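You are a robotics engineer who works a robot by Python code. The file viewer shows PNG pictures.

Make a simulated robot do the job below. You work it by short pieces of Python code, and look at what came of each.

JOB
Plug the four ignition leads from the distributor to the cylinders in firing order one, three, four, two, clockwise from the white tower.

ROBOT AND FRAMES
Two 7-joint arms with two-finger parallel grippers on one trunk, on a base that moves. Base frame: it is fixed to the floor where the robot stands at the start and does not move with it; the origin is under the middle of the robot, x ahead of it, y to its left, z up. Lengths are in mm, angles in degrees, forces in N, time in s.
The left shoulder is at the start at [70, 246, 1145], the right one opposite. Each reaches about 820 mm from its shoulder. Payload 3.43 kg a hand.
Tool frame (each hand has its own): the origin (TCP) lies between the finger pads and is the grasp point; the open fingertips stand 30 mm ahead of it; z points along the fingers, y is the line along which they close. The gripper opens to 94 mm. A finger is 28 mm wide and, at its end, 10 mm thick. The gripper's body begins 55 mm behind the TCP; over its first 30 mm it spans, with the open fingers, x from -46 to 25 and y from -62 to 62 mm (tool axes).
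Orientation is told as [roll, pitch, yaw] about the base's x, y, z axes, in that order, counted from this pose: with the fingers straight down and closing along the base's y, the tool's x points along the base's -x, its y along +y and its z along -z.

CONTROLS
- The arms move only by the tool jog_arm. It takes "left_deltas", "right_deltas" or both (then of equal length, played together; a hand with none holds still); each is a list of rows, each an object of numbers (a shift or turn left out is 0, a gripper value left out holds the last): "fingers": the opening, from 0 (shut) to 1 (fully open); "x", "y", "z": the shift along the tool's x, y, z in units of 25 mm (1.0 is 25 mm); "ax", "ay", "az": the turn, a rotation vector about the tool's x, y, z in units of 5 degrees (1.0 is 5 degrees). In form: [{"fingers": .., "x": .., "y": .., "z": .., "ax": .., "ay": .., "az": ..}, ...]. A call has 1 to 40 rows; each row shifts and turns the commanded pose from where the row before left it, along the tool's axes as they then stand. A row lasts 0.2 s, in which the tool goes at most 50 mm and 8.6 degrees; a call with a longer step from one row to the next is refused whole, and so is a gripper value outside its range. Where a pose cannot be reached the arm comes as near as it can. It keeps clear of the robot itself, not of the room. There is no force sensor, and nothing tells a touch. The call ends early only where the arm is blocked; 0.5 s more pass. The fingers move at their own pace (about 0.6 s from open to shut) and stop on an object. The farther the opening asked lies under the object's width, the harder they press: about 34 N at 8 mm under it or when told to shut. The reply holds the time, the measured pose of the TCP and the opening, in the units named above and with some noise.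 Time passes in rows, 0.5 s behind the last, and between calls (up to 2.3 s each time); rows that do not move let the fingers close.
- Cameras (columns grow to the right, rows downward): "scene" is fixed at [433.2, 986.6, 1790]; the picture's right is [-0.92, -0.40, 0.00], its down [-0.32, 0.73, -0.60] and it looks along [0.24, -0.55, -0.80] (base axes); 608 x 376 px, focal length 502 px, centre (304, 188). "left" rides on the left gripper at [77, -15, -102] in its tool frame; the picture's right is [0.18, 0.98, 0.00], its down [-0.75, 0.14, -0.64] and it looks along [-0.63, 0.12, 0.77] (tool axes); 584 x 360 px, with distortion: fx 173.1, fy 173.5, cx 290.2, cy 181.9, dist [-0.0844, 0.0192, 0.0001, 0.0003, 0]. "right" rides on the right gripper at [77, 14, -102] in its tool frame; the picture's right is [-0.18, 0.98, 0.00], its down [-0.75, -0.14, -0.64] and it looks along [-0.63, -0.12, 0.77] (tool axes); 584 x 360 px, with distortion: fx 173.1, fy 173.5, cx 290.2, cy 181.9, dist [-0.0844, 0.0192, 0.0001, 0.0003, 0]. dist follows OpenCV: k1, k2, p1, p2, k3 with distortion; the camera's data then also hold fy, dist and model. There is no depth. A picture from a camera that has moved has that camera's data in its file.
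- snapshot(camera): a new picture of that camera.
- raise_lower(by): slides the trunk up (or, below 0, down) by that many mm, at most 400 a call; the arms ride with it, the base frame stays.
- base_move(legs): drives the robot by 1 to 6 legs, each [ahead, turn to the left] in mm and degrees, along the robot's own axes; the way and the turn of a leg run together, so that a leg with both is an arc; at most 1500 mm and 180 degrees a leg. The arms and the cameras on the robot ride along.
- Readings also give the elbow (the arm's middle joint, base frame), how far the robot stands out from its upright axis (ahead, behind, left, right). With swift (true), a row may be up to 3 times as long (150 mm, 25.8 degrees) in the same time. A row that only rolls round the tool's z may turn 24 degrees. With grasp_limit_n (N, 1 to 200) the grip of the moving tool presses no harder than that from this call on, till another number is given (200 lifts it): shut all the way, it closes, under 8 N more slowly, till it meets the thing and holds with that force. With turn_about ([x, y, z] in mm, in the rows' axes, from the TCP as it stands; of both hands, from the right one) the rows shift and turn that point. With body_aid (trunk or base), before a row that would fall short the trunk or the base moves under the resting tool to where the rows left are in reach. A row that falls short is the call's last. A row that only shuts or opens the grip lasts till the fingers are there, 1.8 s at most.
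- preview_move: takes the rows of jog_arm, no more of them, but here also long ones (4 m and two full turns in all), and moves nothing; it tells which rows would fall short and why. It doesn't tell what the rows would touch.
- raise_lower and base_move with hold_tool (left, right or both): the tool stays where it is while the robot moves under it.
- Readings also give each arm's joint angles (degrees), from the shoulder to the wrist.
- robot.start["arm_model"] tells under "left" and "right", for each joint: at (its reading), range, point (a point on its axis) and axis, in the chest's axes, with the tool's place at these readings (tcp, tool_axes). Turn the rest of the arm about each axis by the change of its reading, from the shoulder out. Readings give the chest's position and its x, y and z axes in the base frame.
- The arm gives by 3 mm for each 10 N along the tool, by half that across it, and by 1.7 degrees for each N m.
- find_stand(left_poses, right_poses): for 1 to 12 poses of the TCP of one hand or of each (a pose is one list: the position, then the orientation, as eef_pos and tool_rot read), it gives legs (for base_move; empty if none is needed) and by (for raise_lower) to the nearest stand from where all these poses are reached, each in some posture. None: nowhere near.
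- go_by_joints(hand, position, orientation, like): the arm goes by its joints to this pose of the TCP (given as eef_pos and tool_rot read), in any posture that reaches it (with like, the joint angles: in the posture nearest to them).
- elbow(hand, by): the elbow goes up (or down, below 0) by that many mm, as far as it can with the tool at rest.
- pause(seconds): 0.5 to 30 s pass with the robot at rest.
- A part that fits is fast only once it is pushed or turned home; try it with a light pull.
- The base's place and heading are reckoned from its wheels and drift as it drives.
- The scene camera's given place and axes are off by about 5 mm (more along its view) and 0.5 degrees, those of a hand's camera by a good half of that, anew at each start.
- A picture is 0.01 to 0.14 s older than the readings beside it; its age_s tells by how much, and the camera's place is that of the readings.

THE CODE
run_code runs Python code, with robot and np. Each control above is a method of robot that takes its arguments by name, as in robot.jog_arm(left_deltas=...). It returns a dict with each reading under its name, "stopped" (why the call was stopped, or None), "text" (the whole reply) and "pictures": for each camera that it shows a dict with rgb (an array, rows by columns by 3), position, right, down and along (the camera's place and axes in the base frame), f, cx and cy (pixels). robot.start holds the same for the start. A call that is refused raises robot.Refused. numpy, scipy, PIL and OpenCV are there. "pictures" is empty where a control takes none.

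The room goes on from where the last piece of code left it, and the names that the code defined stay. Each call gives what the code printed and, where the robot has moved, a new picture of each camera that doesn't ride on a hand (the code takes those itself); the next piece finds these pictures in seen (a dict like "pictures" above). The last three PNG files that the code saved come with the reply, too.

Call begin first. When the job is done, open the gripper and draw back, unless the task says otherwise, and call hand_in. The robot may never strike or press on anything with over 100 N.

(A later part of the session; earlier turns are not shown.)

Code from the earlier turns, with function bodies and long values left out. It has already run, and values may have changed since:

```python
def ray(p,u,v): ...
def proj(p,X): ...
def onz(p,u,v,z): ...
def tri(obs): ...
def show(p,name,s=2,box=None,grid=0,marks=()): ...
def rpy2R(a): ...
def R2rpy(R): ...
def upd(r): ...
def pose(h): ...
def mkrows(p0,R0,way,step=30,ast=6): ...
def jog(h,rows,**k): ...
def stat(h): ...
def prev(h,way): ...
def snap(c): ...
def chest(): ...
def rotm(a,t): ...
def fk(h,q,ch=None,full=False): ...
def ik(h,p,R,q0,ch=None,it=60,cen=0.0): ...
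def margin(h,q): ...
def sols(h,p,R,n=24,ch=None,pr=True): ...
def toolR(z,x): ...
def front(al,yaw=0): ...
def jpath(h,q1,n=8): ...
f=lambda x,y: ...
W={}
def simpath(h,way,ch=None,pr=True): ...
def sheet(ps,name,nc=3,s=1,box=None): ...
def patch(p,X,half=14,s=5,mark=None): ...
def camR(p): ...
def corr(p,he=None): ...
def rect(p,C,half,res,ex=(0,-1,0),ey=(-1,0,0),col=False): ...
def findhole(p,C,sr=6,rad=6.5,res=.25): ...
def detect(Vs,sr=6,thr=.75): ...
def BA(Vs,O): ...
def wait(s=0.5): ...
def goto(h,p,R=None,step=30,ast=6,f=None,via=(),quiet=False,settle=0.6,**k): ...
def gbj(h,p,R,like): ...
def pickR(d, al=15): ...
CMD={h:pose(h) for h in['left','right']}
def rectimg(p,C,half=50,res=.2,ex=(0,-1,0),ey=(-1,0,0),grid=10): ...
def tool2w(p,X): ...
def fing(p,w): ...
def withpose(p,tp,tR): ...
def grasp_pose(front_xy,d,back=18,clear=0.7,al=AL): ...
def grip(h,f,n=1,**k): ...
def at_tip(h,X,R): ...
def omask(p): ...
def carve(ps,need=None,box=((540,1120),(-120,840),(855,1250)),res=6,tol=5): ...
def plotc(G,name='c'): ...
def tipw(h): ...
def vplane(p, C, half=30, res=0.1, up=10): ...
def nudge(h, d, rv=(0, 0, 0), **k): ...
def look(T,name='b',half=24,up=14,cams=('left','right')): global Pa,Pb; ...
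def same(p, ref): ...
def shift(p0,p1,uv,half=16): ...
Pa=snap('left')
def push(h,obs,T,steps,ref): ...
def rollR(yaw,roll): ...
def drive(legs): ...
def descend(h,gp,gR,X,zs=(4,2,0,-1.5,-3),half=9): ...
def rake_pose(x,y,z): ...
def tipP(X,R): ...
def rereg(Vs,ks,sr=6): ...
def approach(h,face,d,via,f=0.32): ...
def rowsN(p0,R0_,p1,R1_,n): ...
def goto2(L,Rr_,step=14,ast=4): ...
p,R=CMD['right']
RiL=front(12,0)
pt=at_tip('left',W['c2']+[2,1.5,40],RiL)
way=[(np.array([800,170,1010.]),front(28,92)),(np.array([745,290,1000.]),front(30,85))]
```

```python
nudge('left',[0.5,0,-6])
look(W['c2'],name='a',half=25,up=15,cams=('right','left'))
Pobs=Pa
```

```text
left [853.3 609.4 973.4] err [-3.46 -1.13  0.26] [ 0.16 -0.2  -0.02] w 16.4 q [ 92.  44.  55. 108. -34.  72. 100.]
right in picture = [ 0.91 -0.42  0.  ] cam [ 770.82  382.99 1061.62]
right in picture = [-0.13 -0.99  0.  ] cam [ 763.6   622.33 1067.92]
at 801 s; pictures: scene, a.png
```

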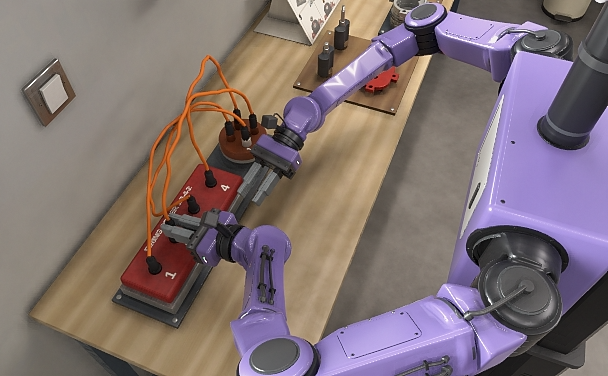

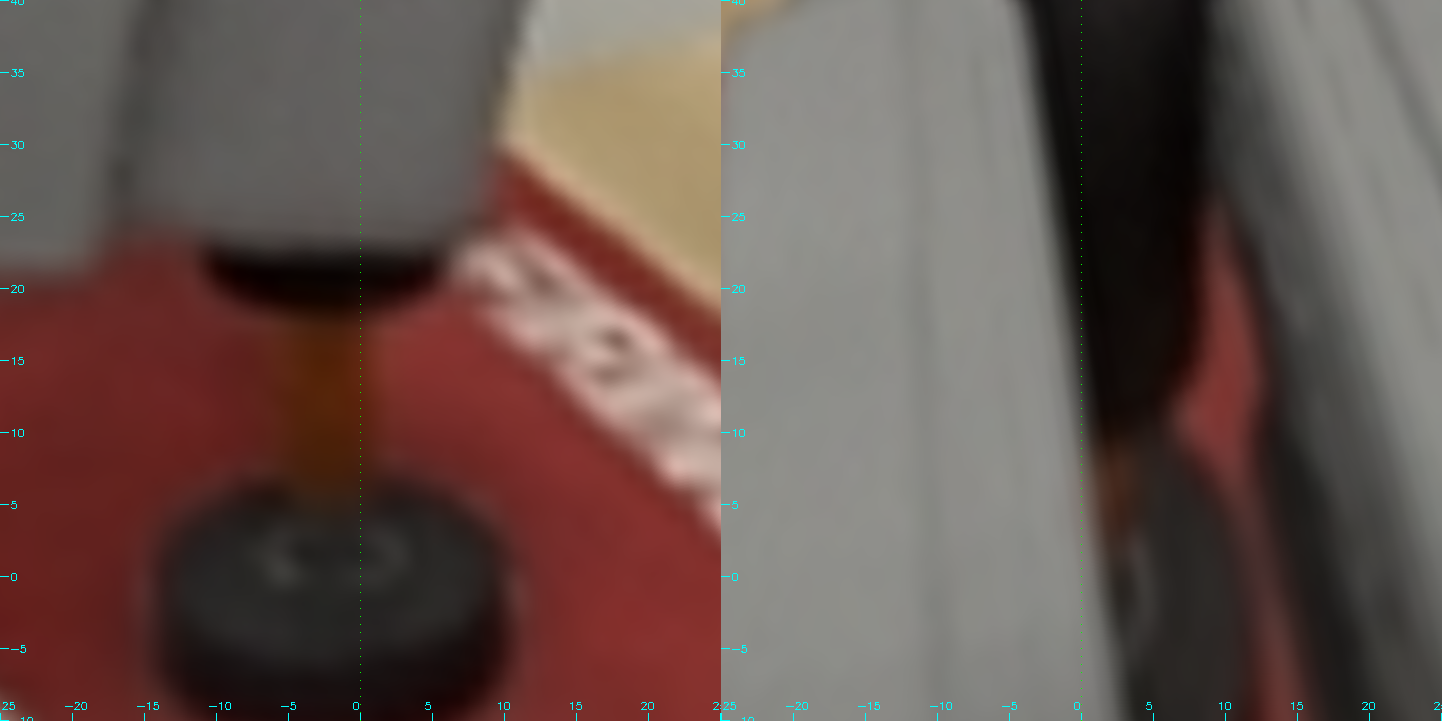

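```python
nudge('left',[0.3,0,0],quiet=True)
push('left','right',W['c2'],(-5,-4,-3,-2),Pobs)
```

```text
cmd z 968.4  z 970.5 err [-1.46  0.47  2.06] [ 0.14 -0.2  -0.02] w 16.4
cmd z 964.4  z 965.9 err [-2.96 -0.93  1.46] [ 0.18 -0.3   0.18] w 16.4
cmd z 961.4  z 963.1 err [-3.46 -1.23  1.66] [ 0.18 -0.4   0.08] w 16.4
cmd z 959.4  z 961.3 err [-1.76 -1.73  1.86] [ 0.24 -0.4   0.07] w 16.4
at 807 s; pictures: scene, b.png
```

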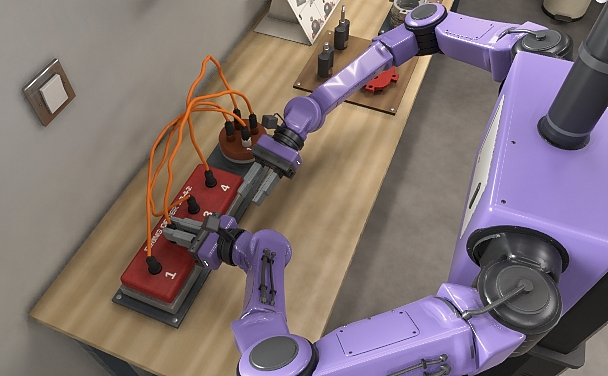

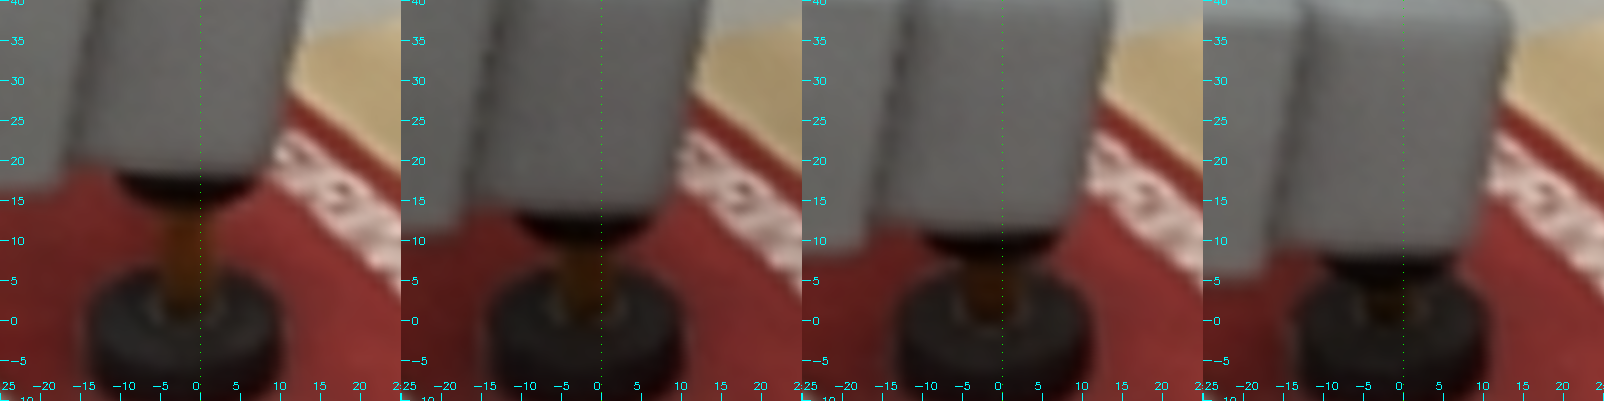

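```python
push('left','right',W['c2'],(-3,-3,-3,-2,-2,-1.5),Pobs)
```

```text
cmd z 956.4  z 960.3 err [-2.96 -0.73  3.86] [ 0.28 -0.6   0.07] w 16.4
cmd z 953.4  z 957.8 err [-4.66 -0.53  4.36] [ 0.23 -0.9   0.18] w 16.4
cmd z 950.4  z 957.4 err [-2.06 -2.53  6.96] [ 0.19 -1.1  -0.02] w 16.4
cmd z 948.4  z 952.9 err [-3.96 -1.93  4.46] [ 0.15 -1.    0.08] w 16.4
cmd z 946.4  z 953.7 err [-3.96 -1.13  7.26] [ 0.23 -1.1   0.28] w 16.4
cmd z 944.9  z 953.6 err [-3.96 -1.13  8.66] [ 0.17 -1.3   0.18] w 16.4
at 814 s; pictures: scene, b.png
```

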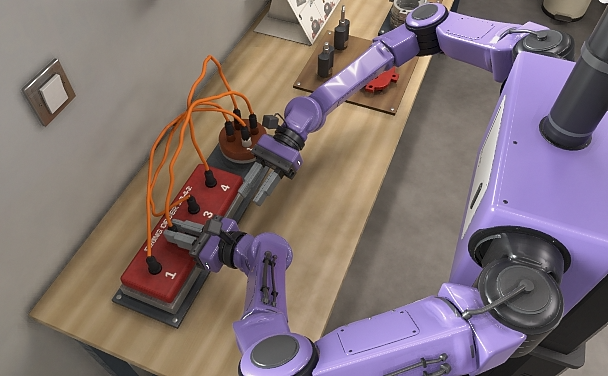

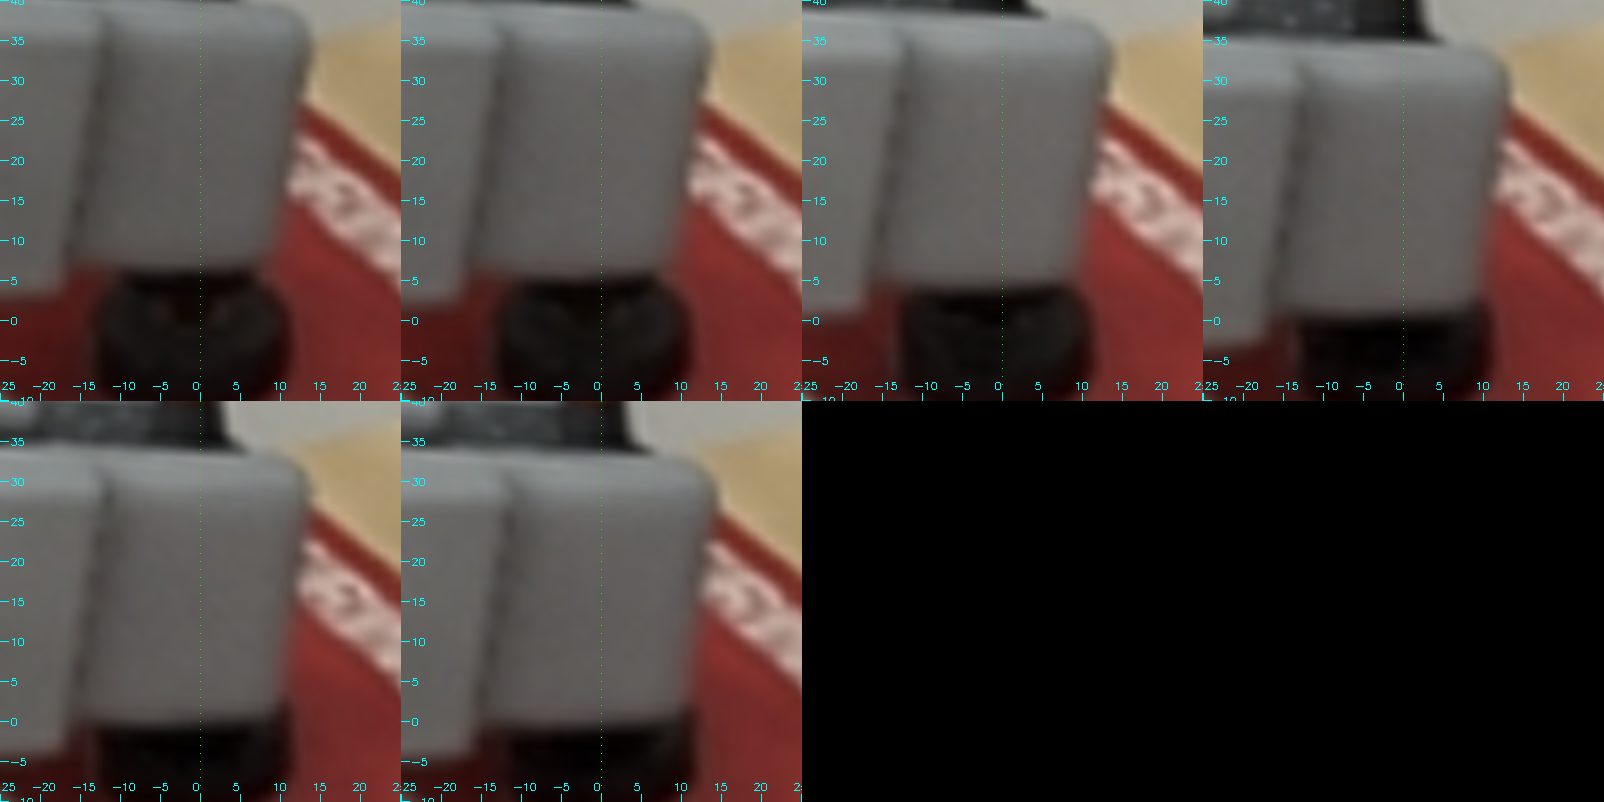

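```python
push('left','right',W['c2'],(8,3,-7.5,4.2),Pobs)
```

```text
cmd z 952.9  z 952.8 err [-2.36 -1.13 -0.14] [ 0.2  -0.2   0.08] w 16.4
cmd z 955.9  z 953.1 err [-1.96 -1.03 -2.84] [ 0.06  0.3  -0.11] w 16.4
cmd z 948.4  z 952.8 err [-2.56 -1.13  4.36] [ 0.12 -0.5   0.19] w 16.4
cmd z 952.6  z 953.0 err [-2.26 -1.03  0.36] [ 0.12 -0.1   0.09] w 16.4
at 820 s; pictures: scene, b.png
```

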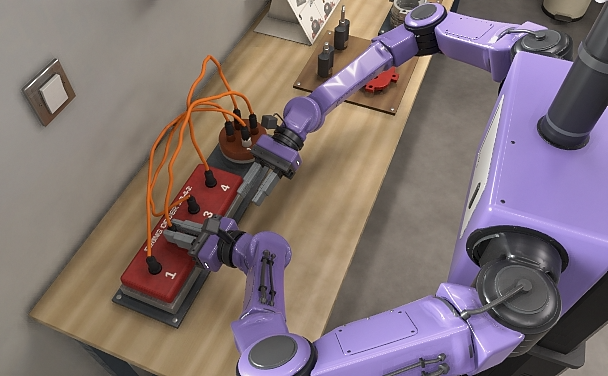

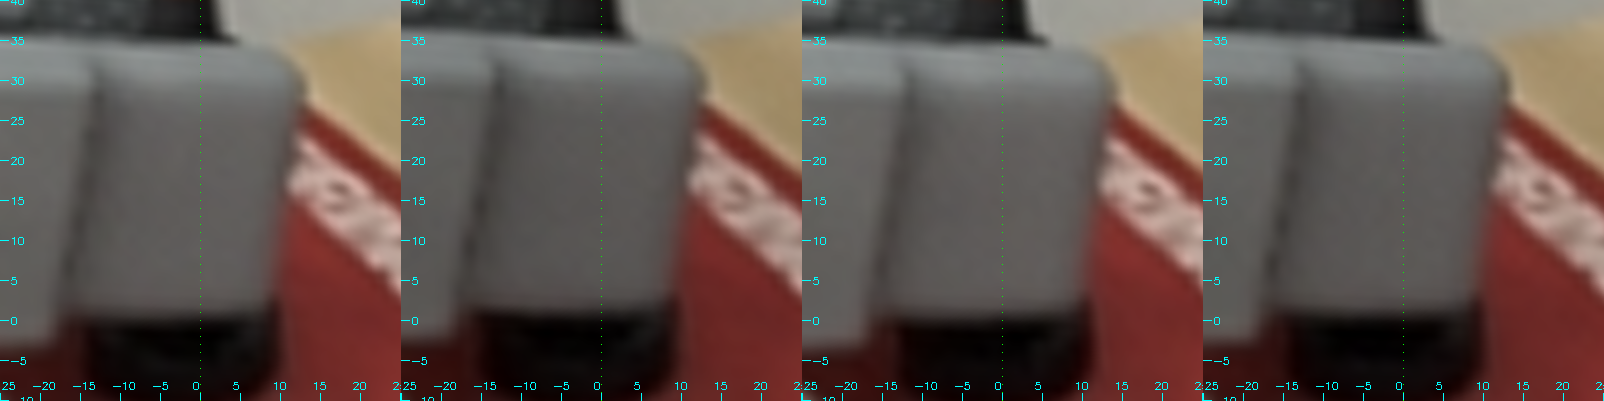

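```python
grip('left',0.3)
p,R=CMD['left']; goto('left',p-50*R[:,2]+[0,0,8],R,step=10)
goto('left',[775,620,975],front(12,0),step=15)
PL,PR=snap('left'),snap('right')
show(PL,'a',2)
sheet([vplane(PL,W[k],30,.15,22) for k in ('c1','c2','c3','c4')]+[vplane(PR,W[k],30,.15,22) for k in ('c1','c2','c3','c4')],'b',4)
```

```text
left width 28.4
left [804.7 609.4 971. ] err [-1.55 -0.33  0.37] [ 0.12 -0.1   0.09] w 28.4 q [ 93.  48.  52. 118. -39.  79.  98.]
left [775. 620. 975.] err [-3.4 -0.4  1.3] [ 0.1  -0.1  -0.01] w 28.4 q [ 94.  53.  50. 124. -42.  81.  96.]
right in picture = [ 0.25 -0.97  0.  ] cam [ 682.9   632.83 1070.92]
right in picture = [-0.13 -0.99  0.  ] cam [ 682.9   632.83 1070.92]
right in picture = [-0.46 -0.89  0.  ] cam [ 682.9   632.83 1070.92]
right in picture = [-0.66 -0.75  0.  ] cam [ 682.9   632.83 1070.92]
right in picture = [ 0.95 -0.32  0.  ] cam [ 770.02  383.49 1060.21]
right in picture = [ 0.91 -0.42  0.  ] cam [ 770.02  383.49 1060.21]
right in picture = [ 0.81 -0.58  0.  ] cam [ 770.02  383.49 1060.21]
right in picture = [ 0.56 -0.83  0.  ] cam [ 770.02  383.49 1060.21]
at 826 s; pictures: scene, a.png, b.png
```

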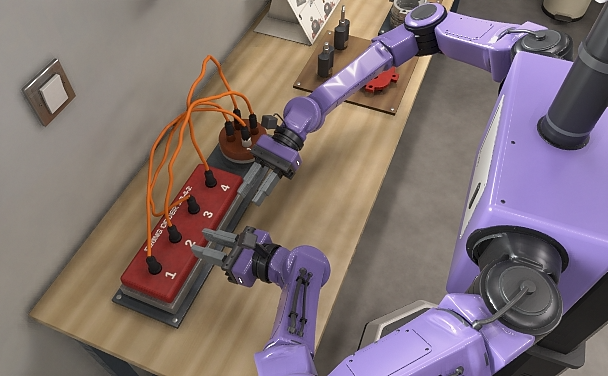

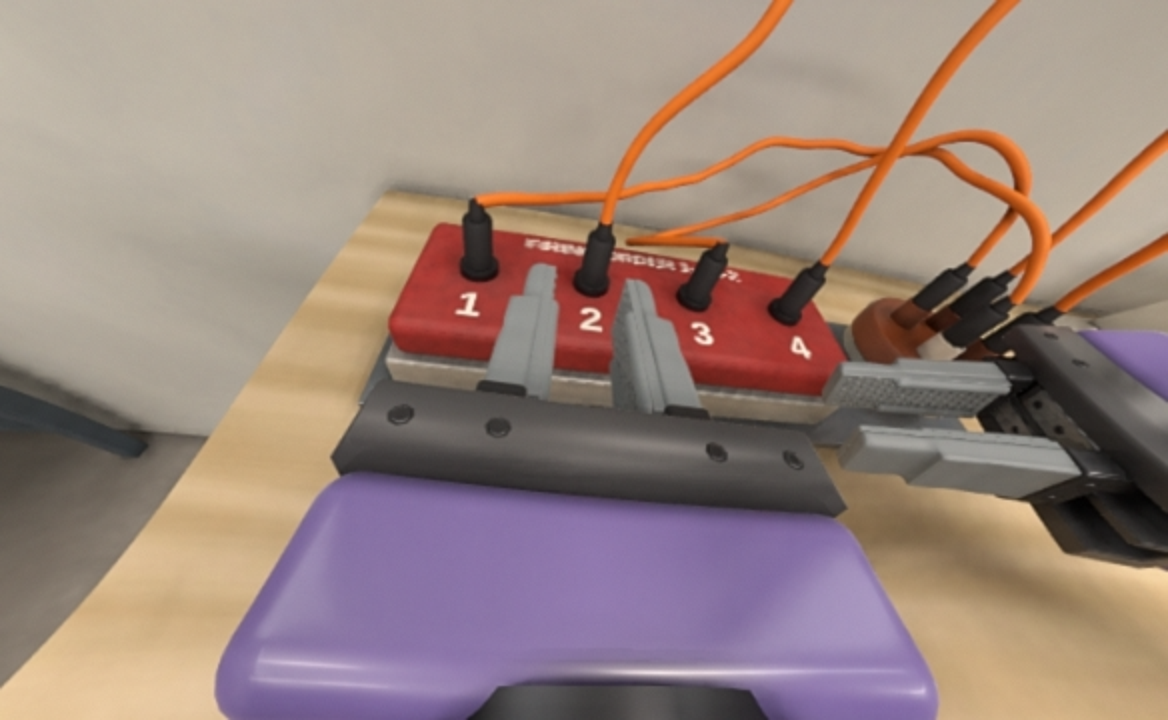

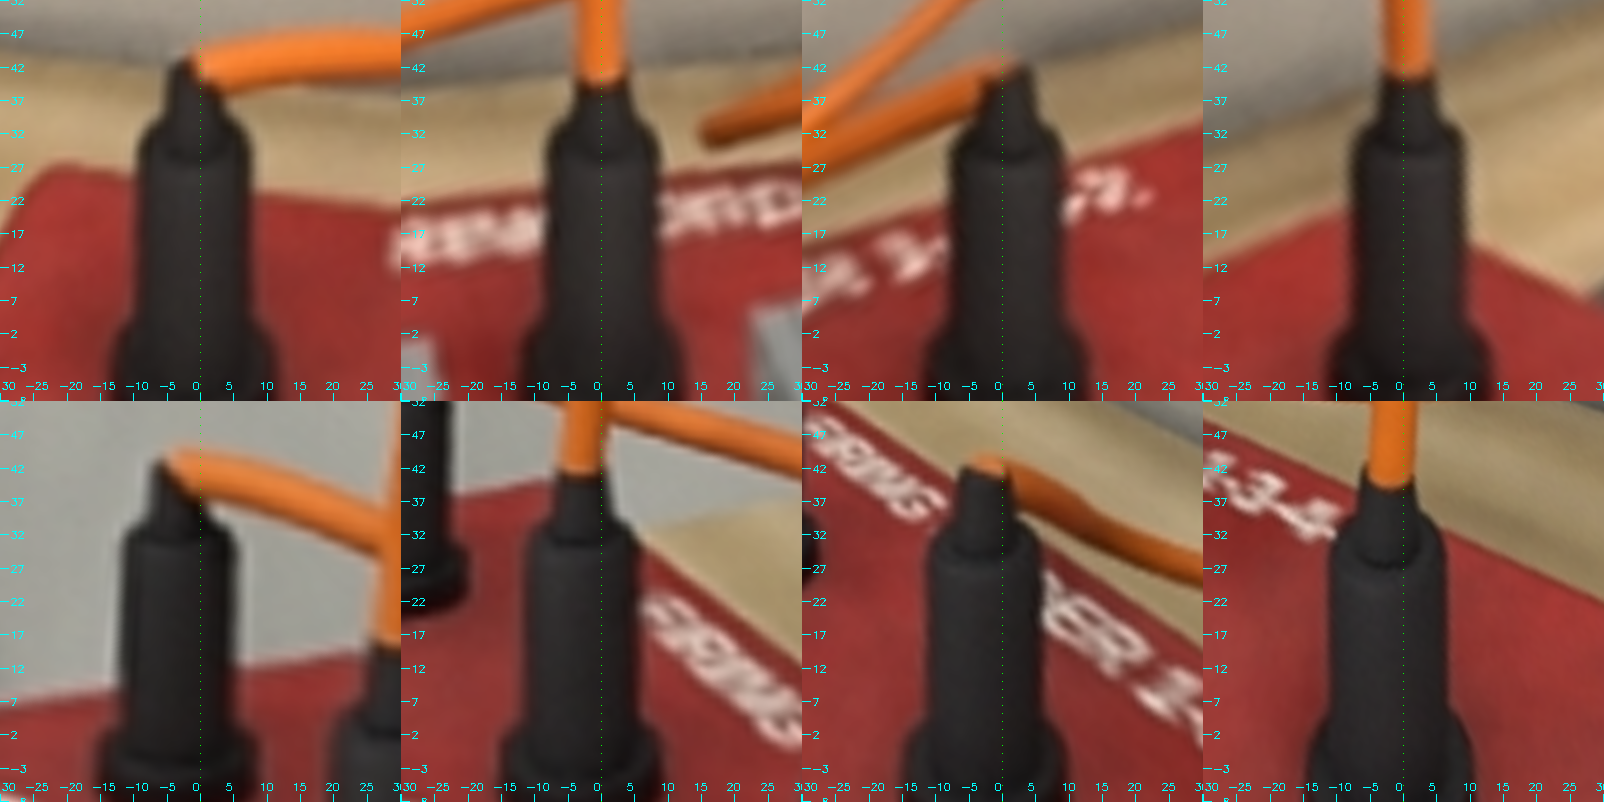

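```python
goto('right',[745,290,1000],front(30,85),step=20)
PR=snap('right')
print(simpath('right',[(np.array([700,130,1060.]),front(35,80))]))
goto('right',[700,130,1060],front(35,80),step=20)
print(simpath('left',[(np.array([740,560,990.]),front(12,0)),(np.array([750,400,990.]),front(12,-5))]))
goto('left',[750,400,990],front(12,-5),via=[(np.array([740,560,990.]),front(12,0))],step=20)
PL=snap('left')
show(PL,'a',2)
sheet([vplane(PL,W[k],30,.15,22) for k in ('t1','t3','t4','t2')]+[vplane(PR,W[k],30,.15,22) for k in ('t1','t3','t4','t2')],'b',4)
```

```text
right [ 745.  290. 1000.] err [-1.2 -1.9  0.6] [-0.02 -0.2  -0.15] w 28.2 q [ 80.  66.  83. 108. 129.  45. -87.]
[ 700.  130. 1060.] True 30 [ 88.  93.  85. 114. 121.  68. -93.] el [ 359. -135. 1209.]
True
right [ 700.  130. 1060.] err [-0.4 -2.8 -0.3] [ 0.29 -0.11  0.02] w 28.2 q [ 91.  94.  83. 114. 121.  70. -93.]
[740. 560. 990.] True 14 [ 91.  46.  55. 130. -44.  96.  86.] el [ 502.  851. 1189.]
[750. 400. 990.] True 17 [ 82.  18.  66. 114. -39. 106.  77.] el [ 572.  728. 1154.]
True
left [750. 400. 990.] err [-3.  -1.8 -3.3] [ 0.29 -0.53  0.16] w 28.4 q [ 84.  16.  64. 113. -39. 107.  79.]
right in picture = [-0.43 -0.9   0.  ] cam [ 661.66  419.28 1082.8 ]
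right in picture = [-0.36 -0.93  0.  ] cam [ 661.66  419.28 1082.8 ]
right in picture = [-0.48 -0.88  0.  ] cam [ 661.66  419.28 1082.8 ]
right in picture = [-0.56 -0.83  0.  ] cam [ 661.66  419.28 1082.8 ]
right in picture = [ 0.59 -0.81  0.  ] cam [ 751.03  240.21 1117.92]
right in picture = [ 0.48 -0.88  0.  ] cam [ 751.03  240.21 1117.92]
right in picture = [ 0.27 -0.96  0.  ] cam [ 751.03  240.21 1117.92]
right in picture = [ 0.35 -0.94  0.  ] cam [ 751.03  240.21 1117.92]
at 835 s; pictures: scene, a.png, b.png
```

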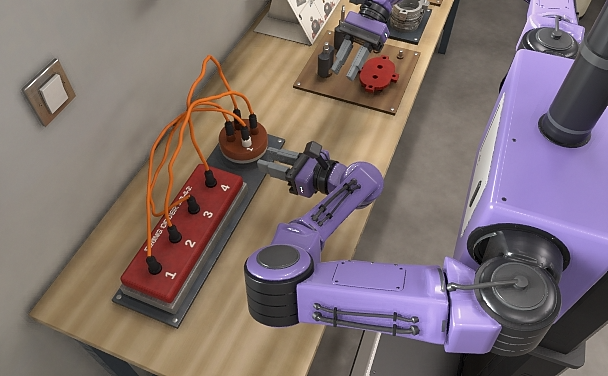

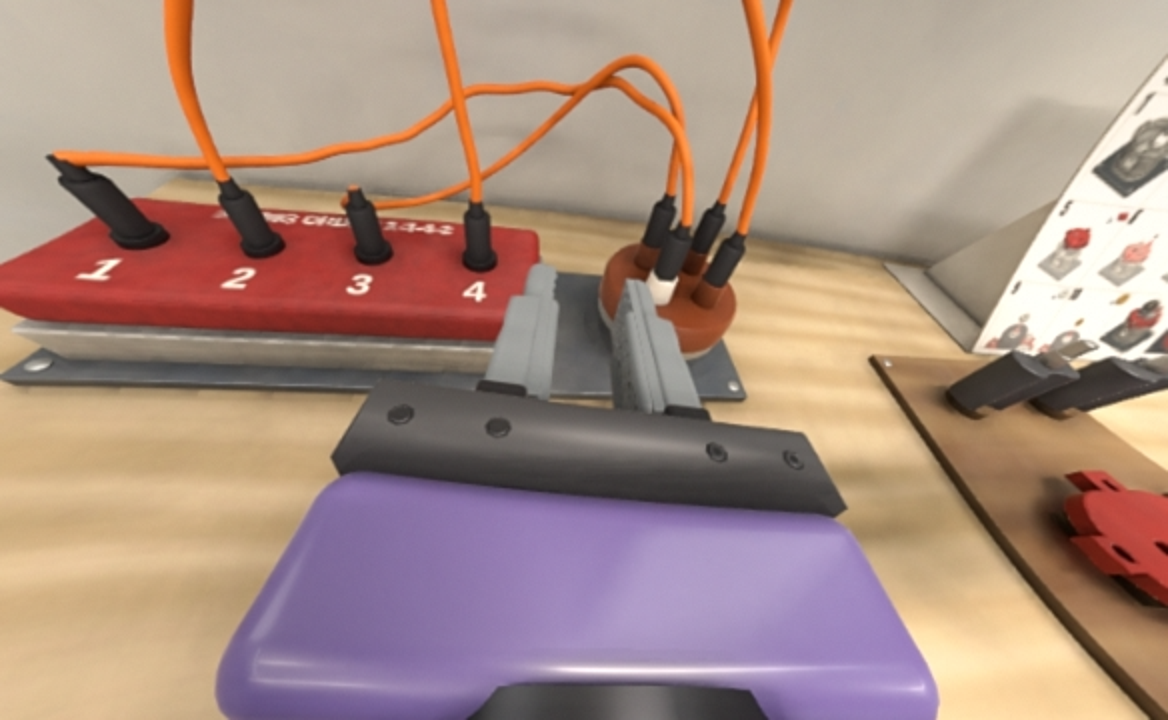

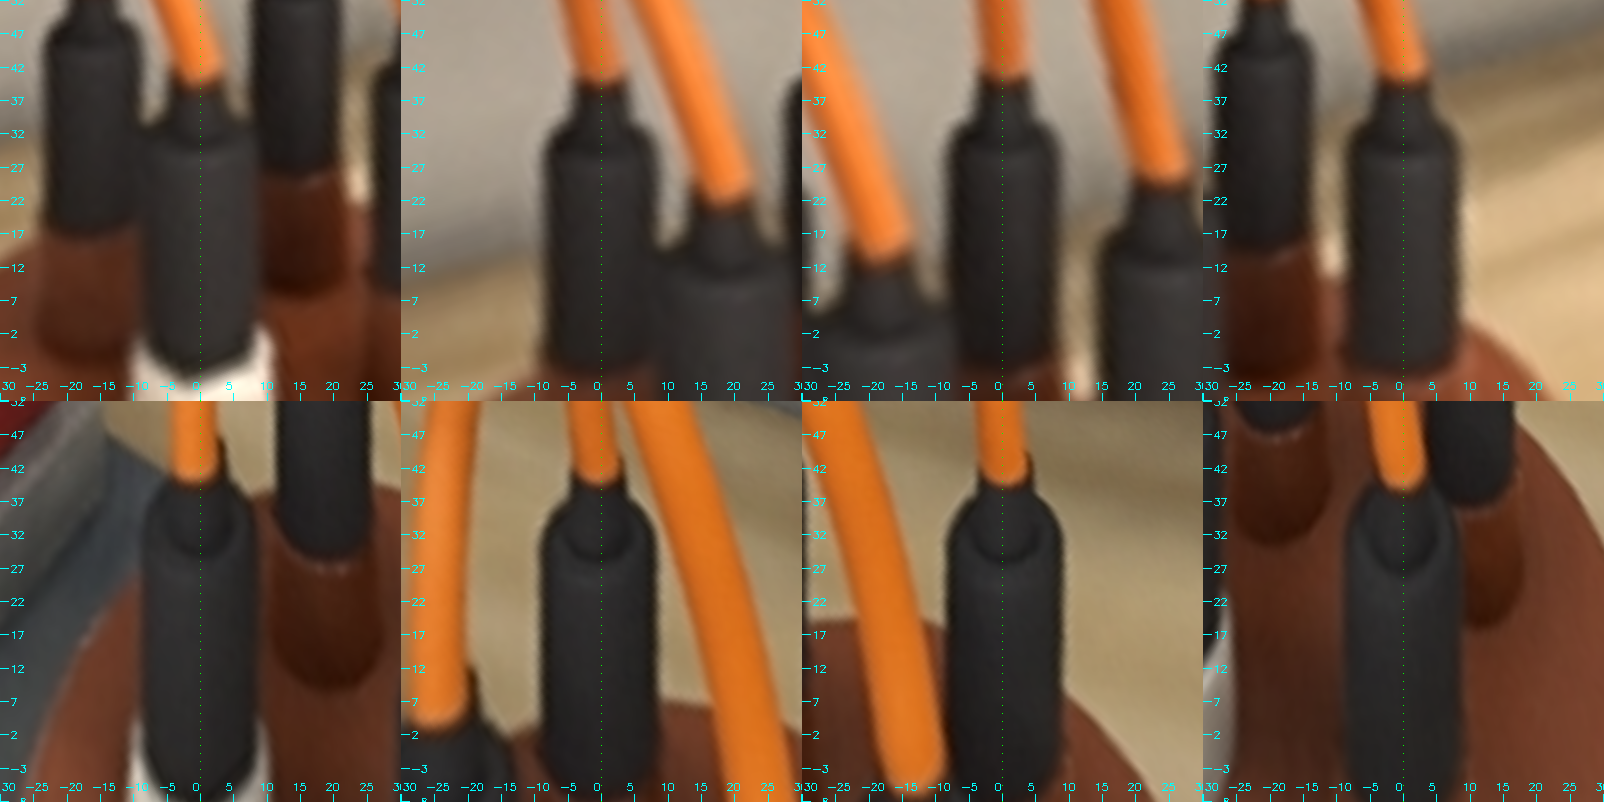

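```python
print(simpath('left',[(np.array([690,480,1060.]),front(12,0))]))
goto('left',[690,480,1060],front(12,0),step=20)
grip('left',1.0);grip('right',1.0)
wait(4)
PL=snap('left');show(PL,'a',2)
PS=snap('scene');show(PS,'b',4,(100,30,320,330))
```

```text
[ 690.  480. 1060.] True 7 [ 94.  32.  64. 137. -41. 122.  69.] el [ 548.  793. 1213.]
True
left [ 690.  480. 1060.] err [-1.7 -3.2 -1.3] [ 0.19 -0.1  -0.02] w 28.4 q [ 97.  30.  62. 137. -40. 122.  71.]
left width 93.8
right width 94.1
at 845 s; pictures: scene, a.png, b.png
```

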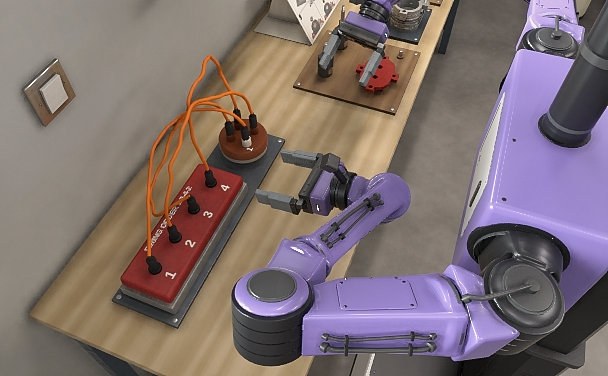

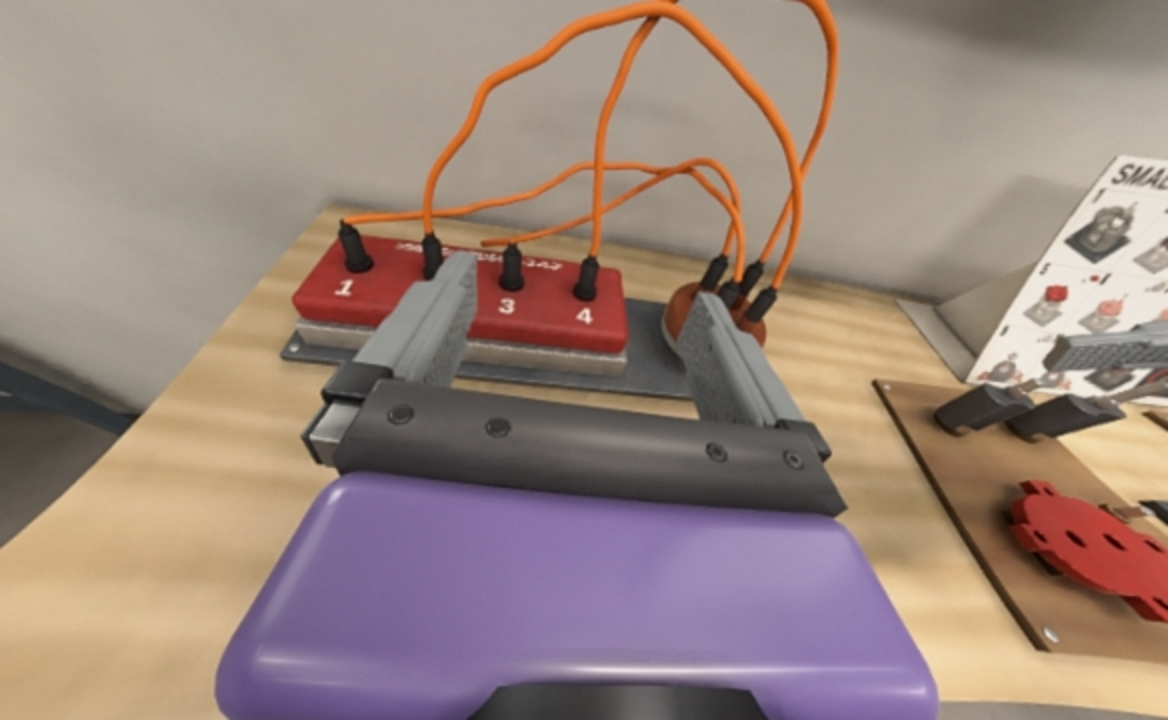

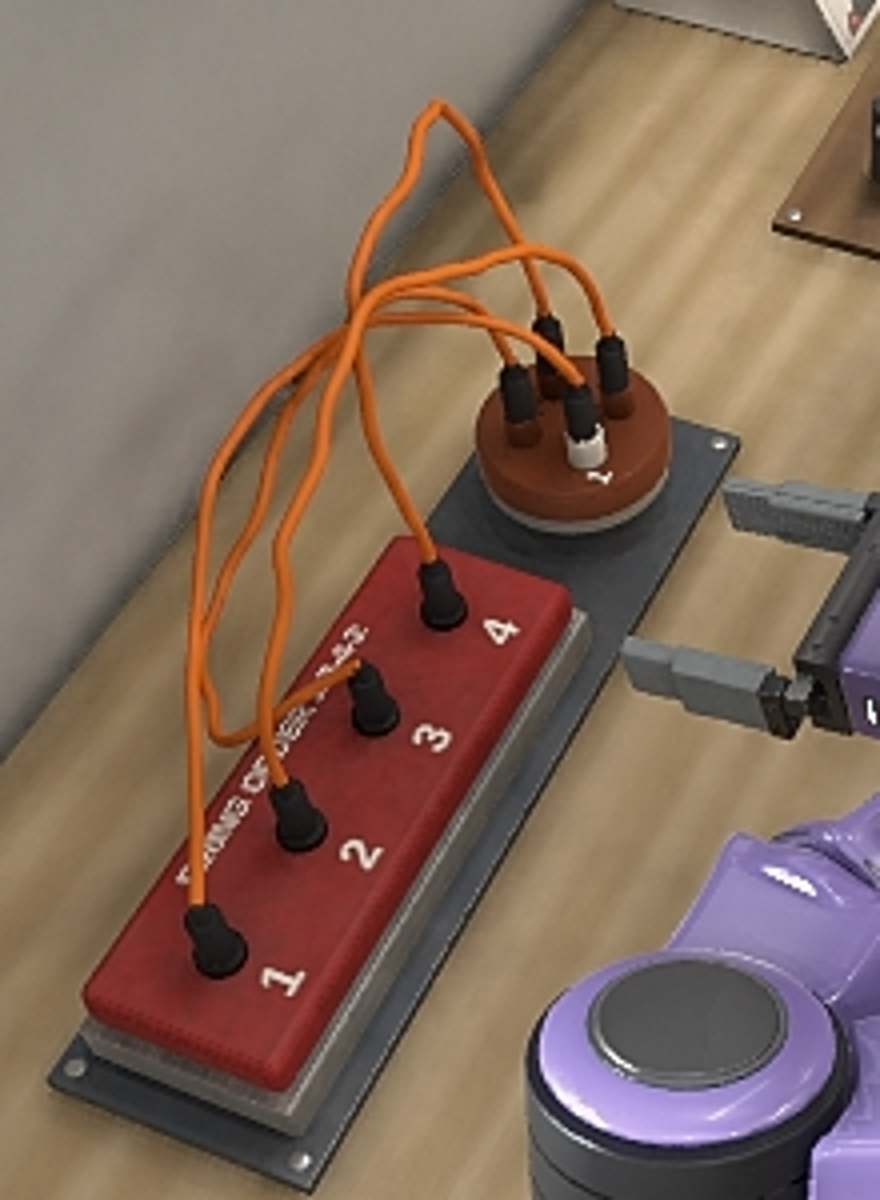

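Request:
hand_in()

```text
Handed in.
```

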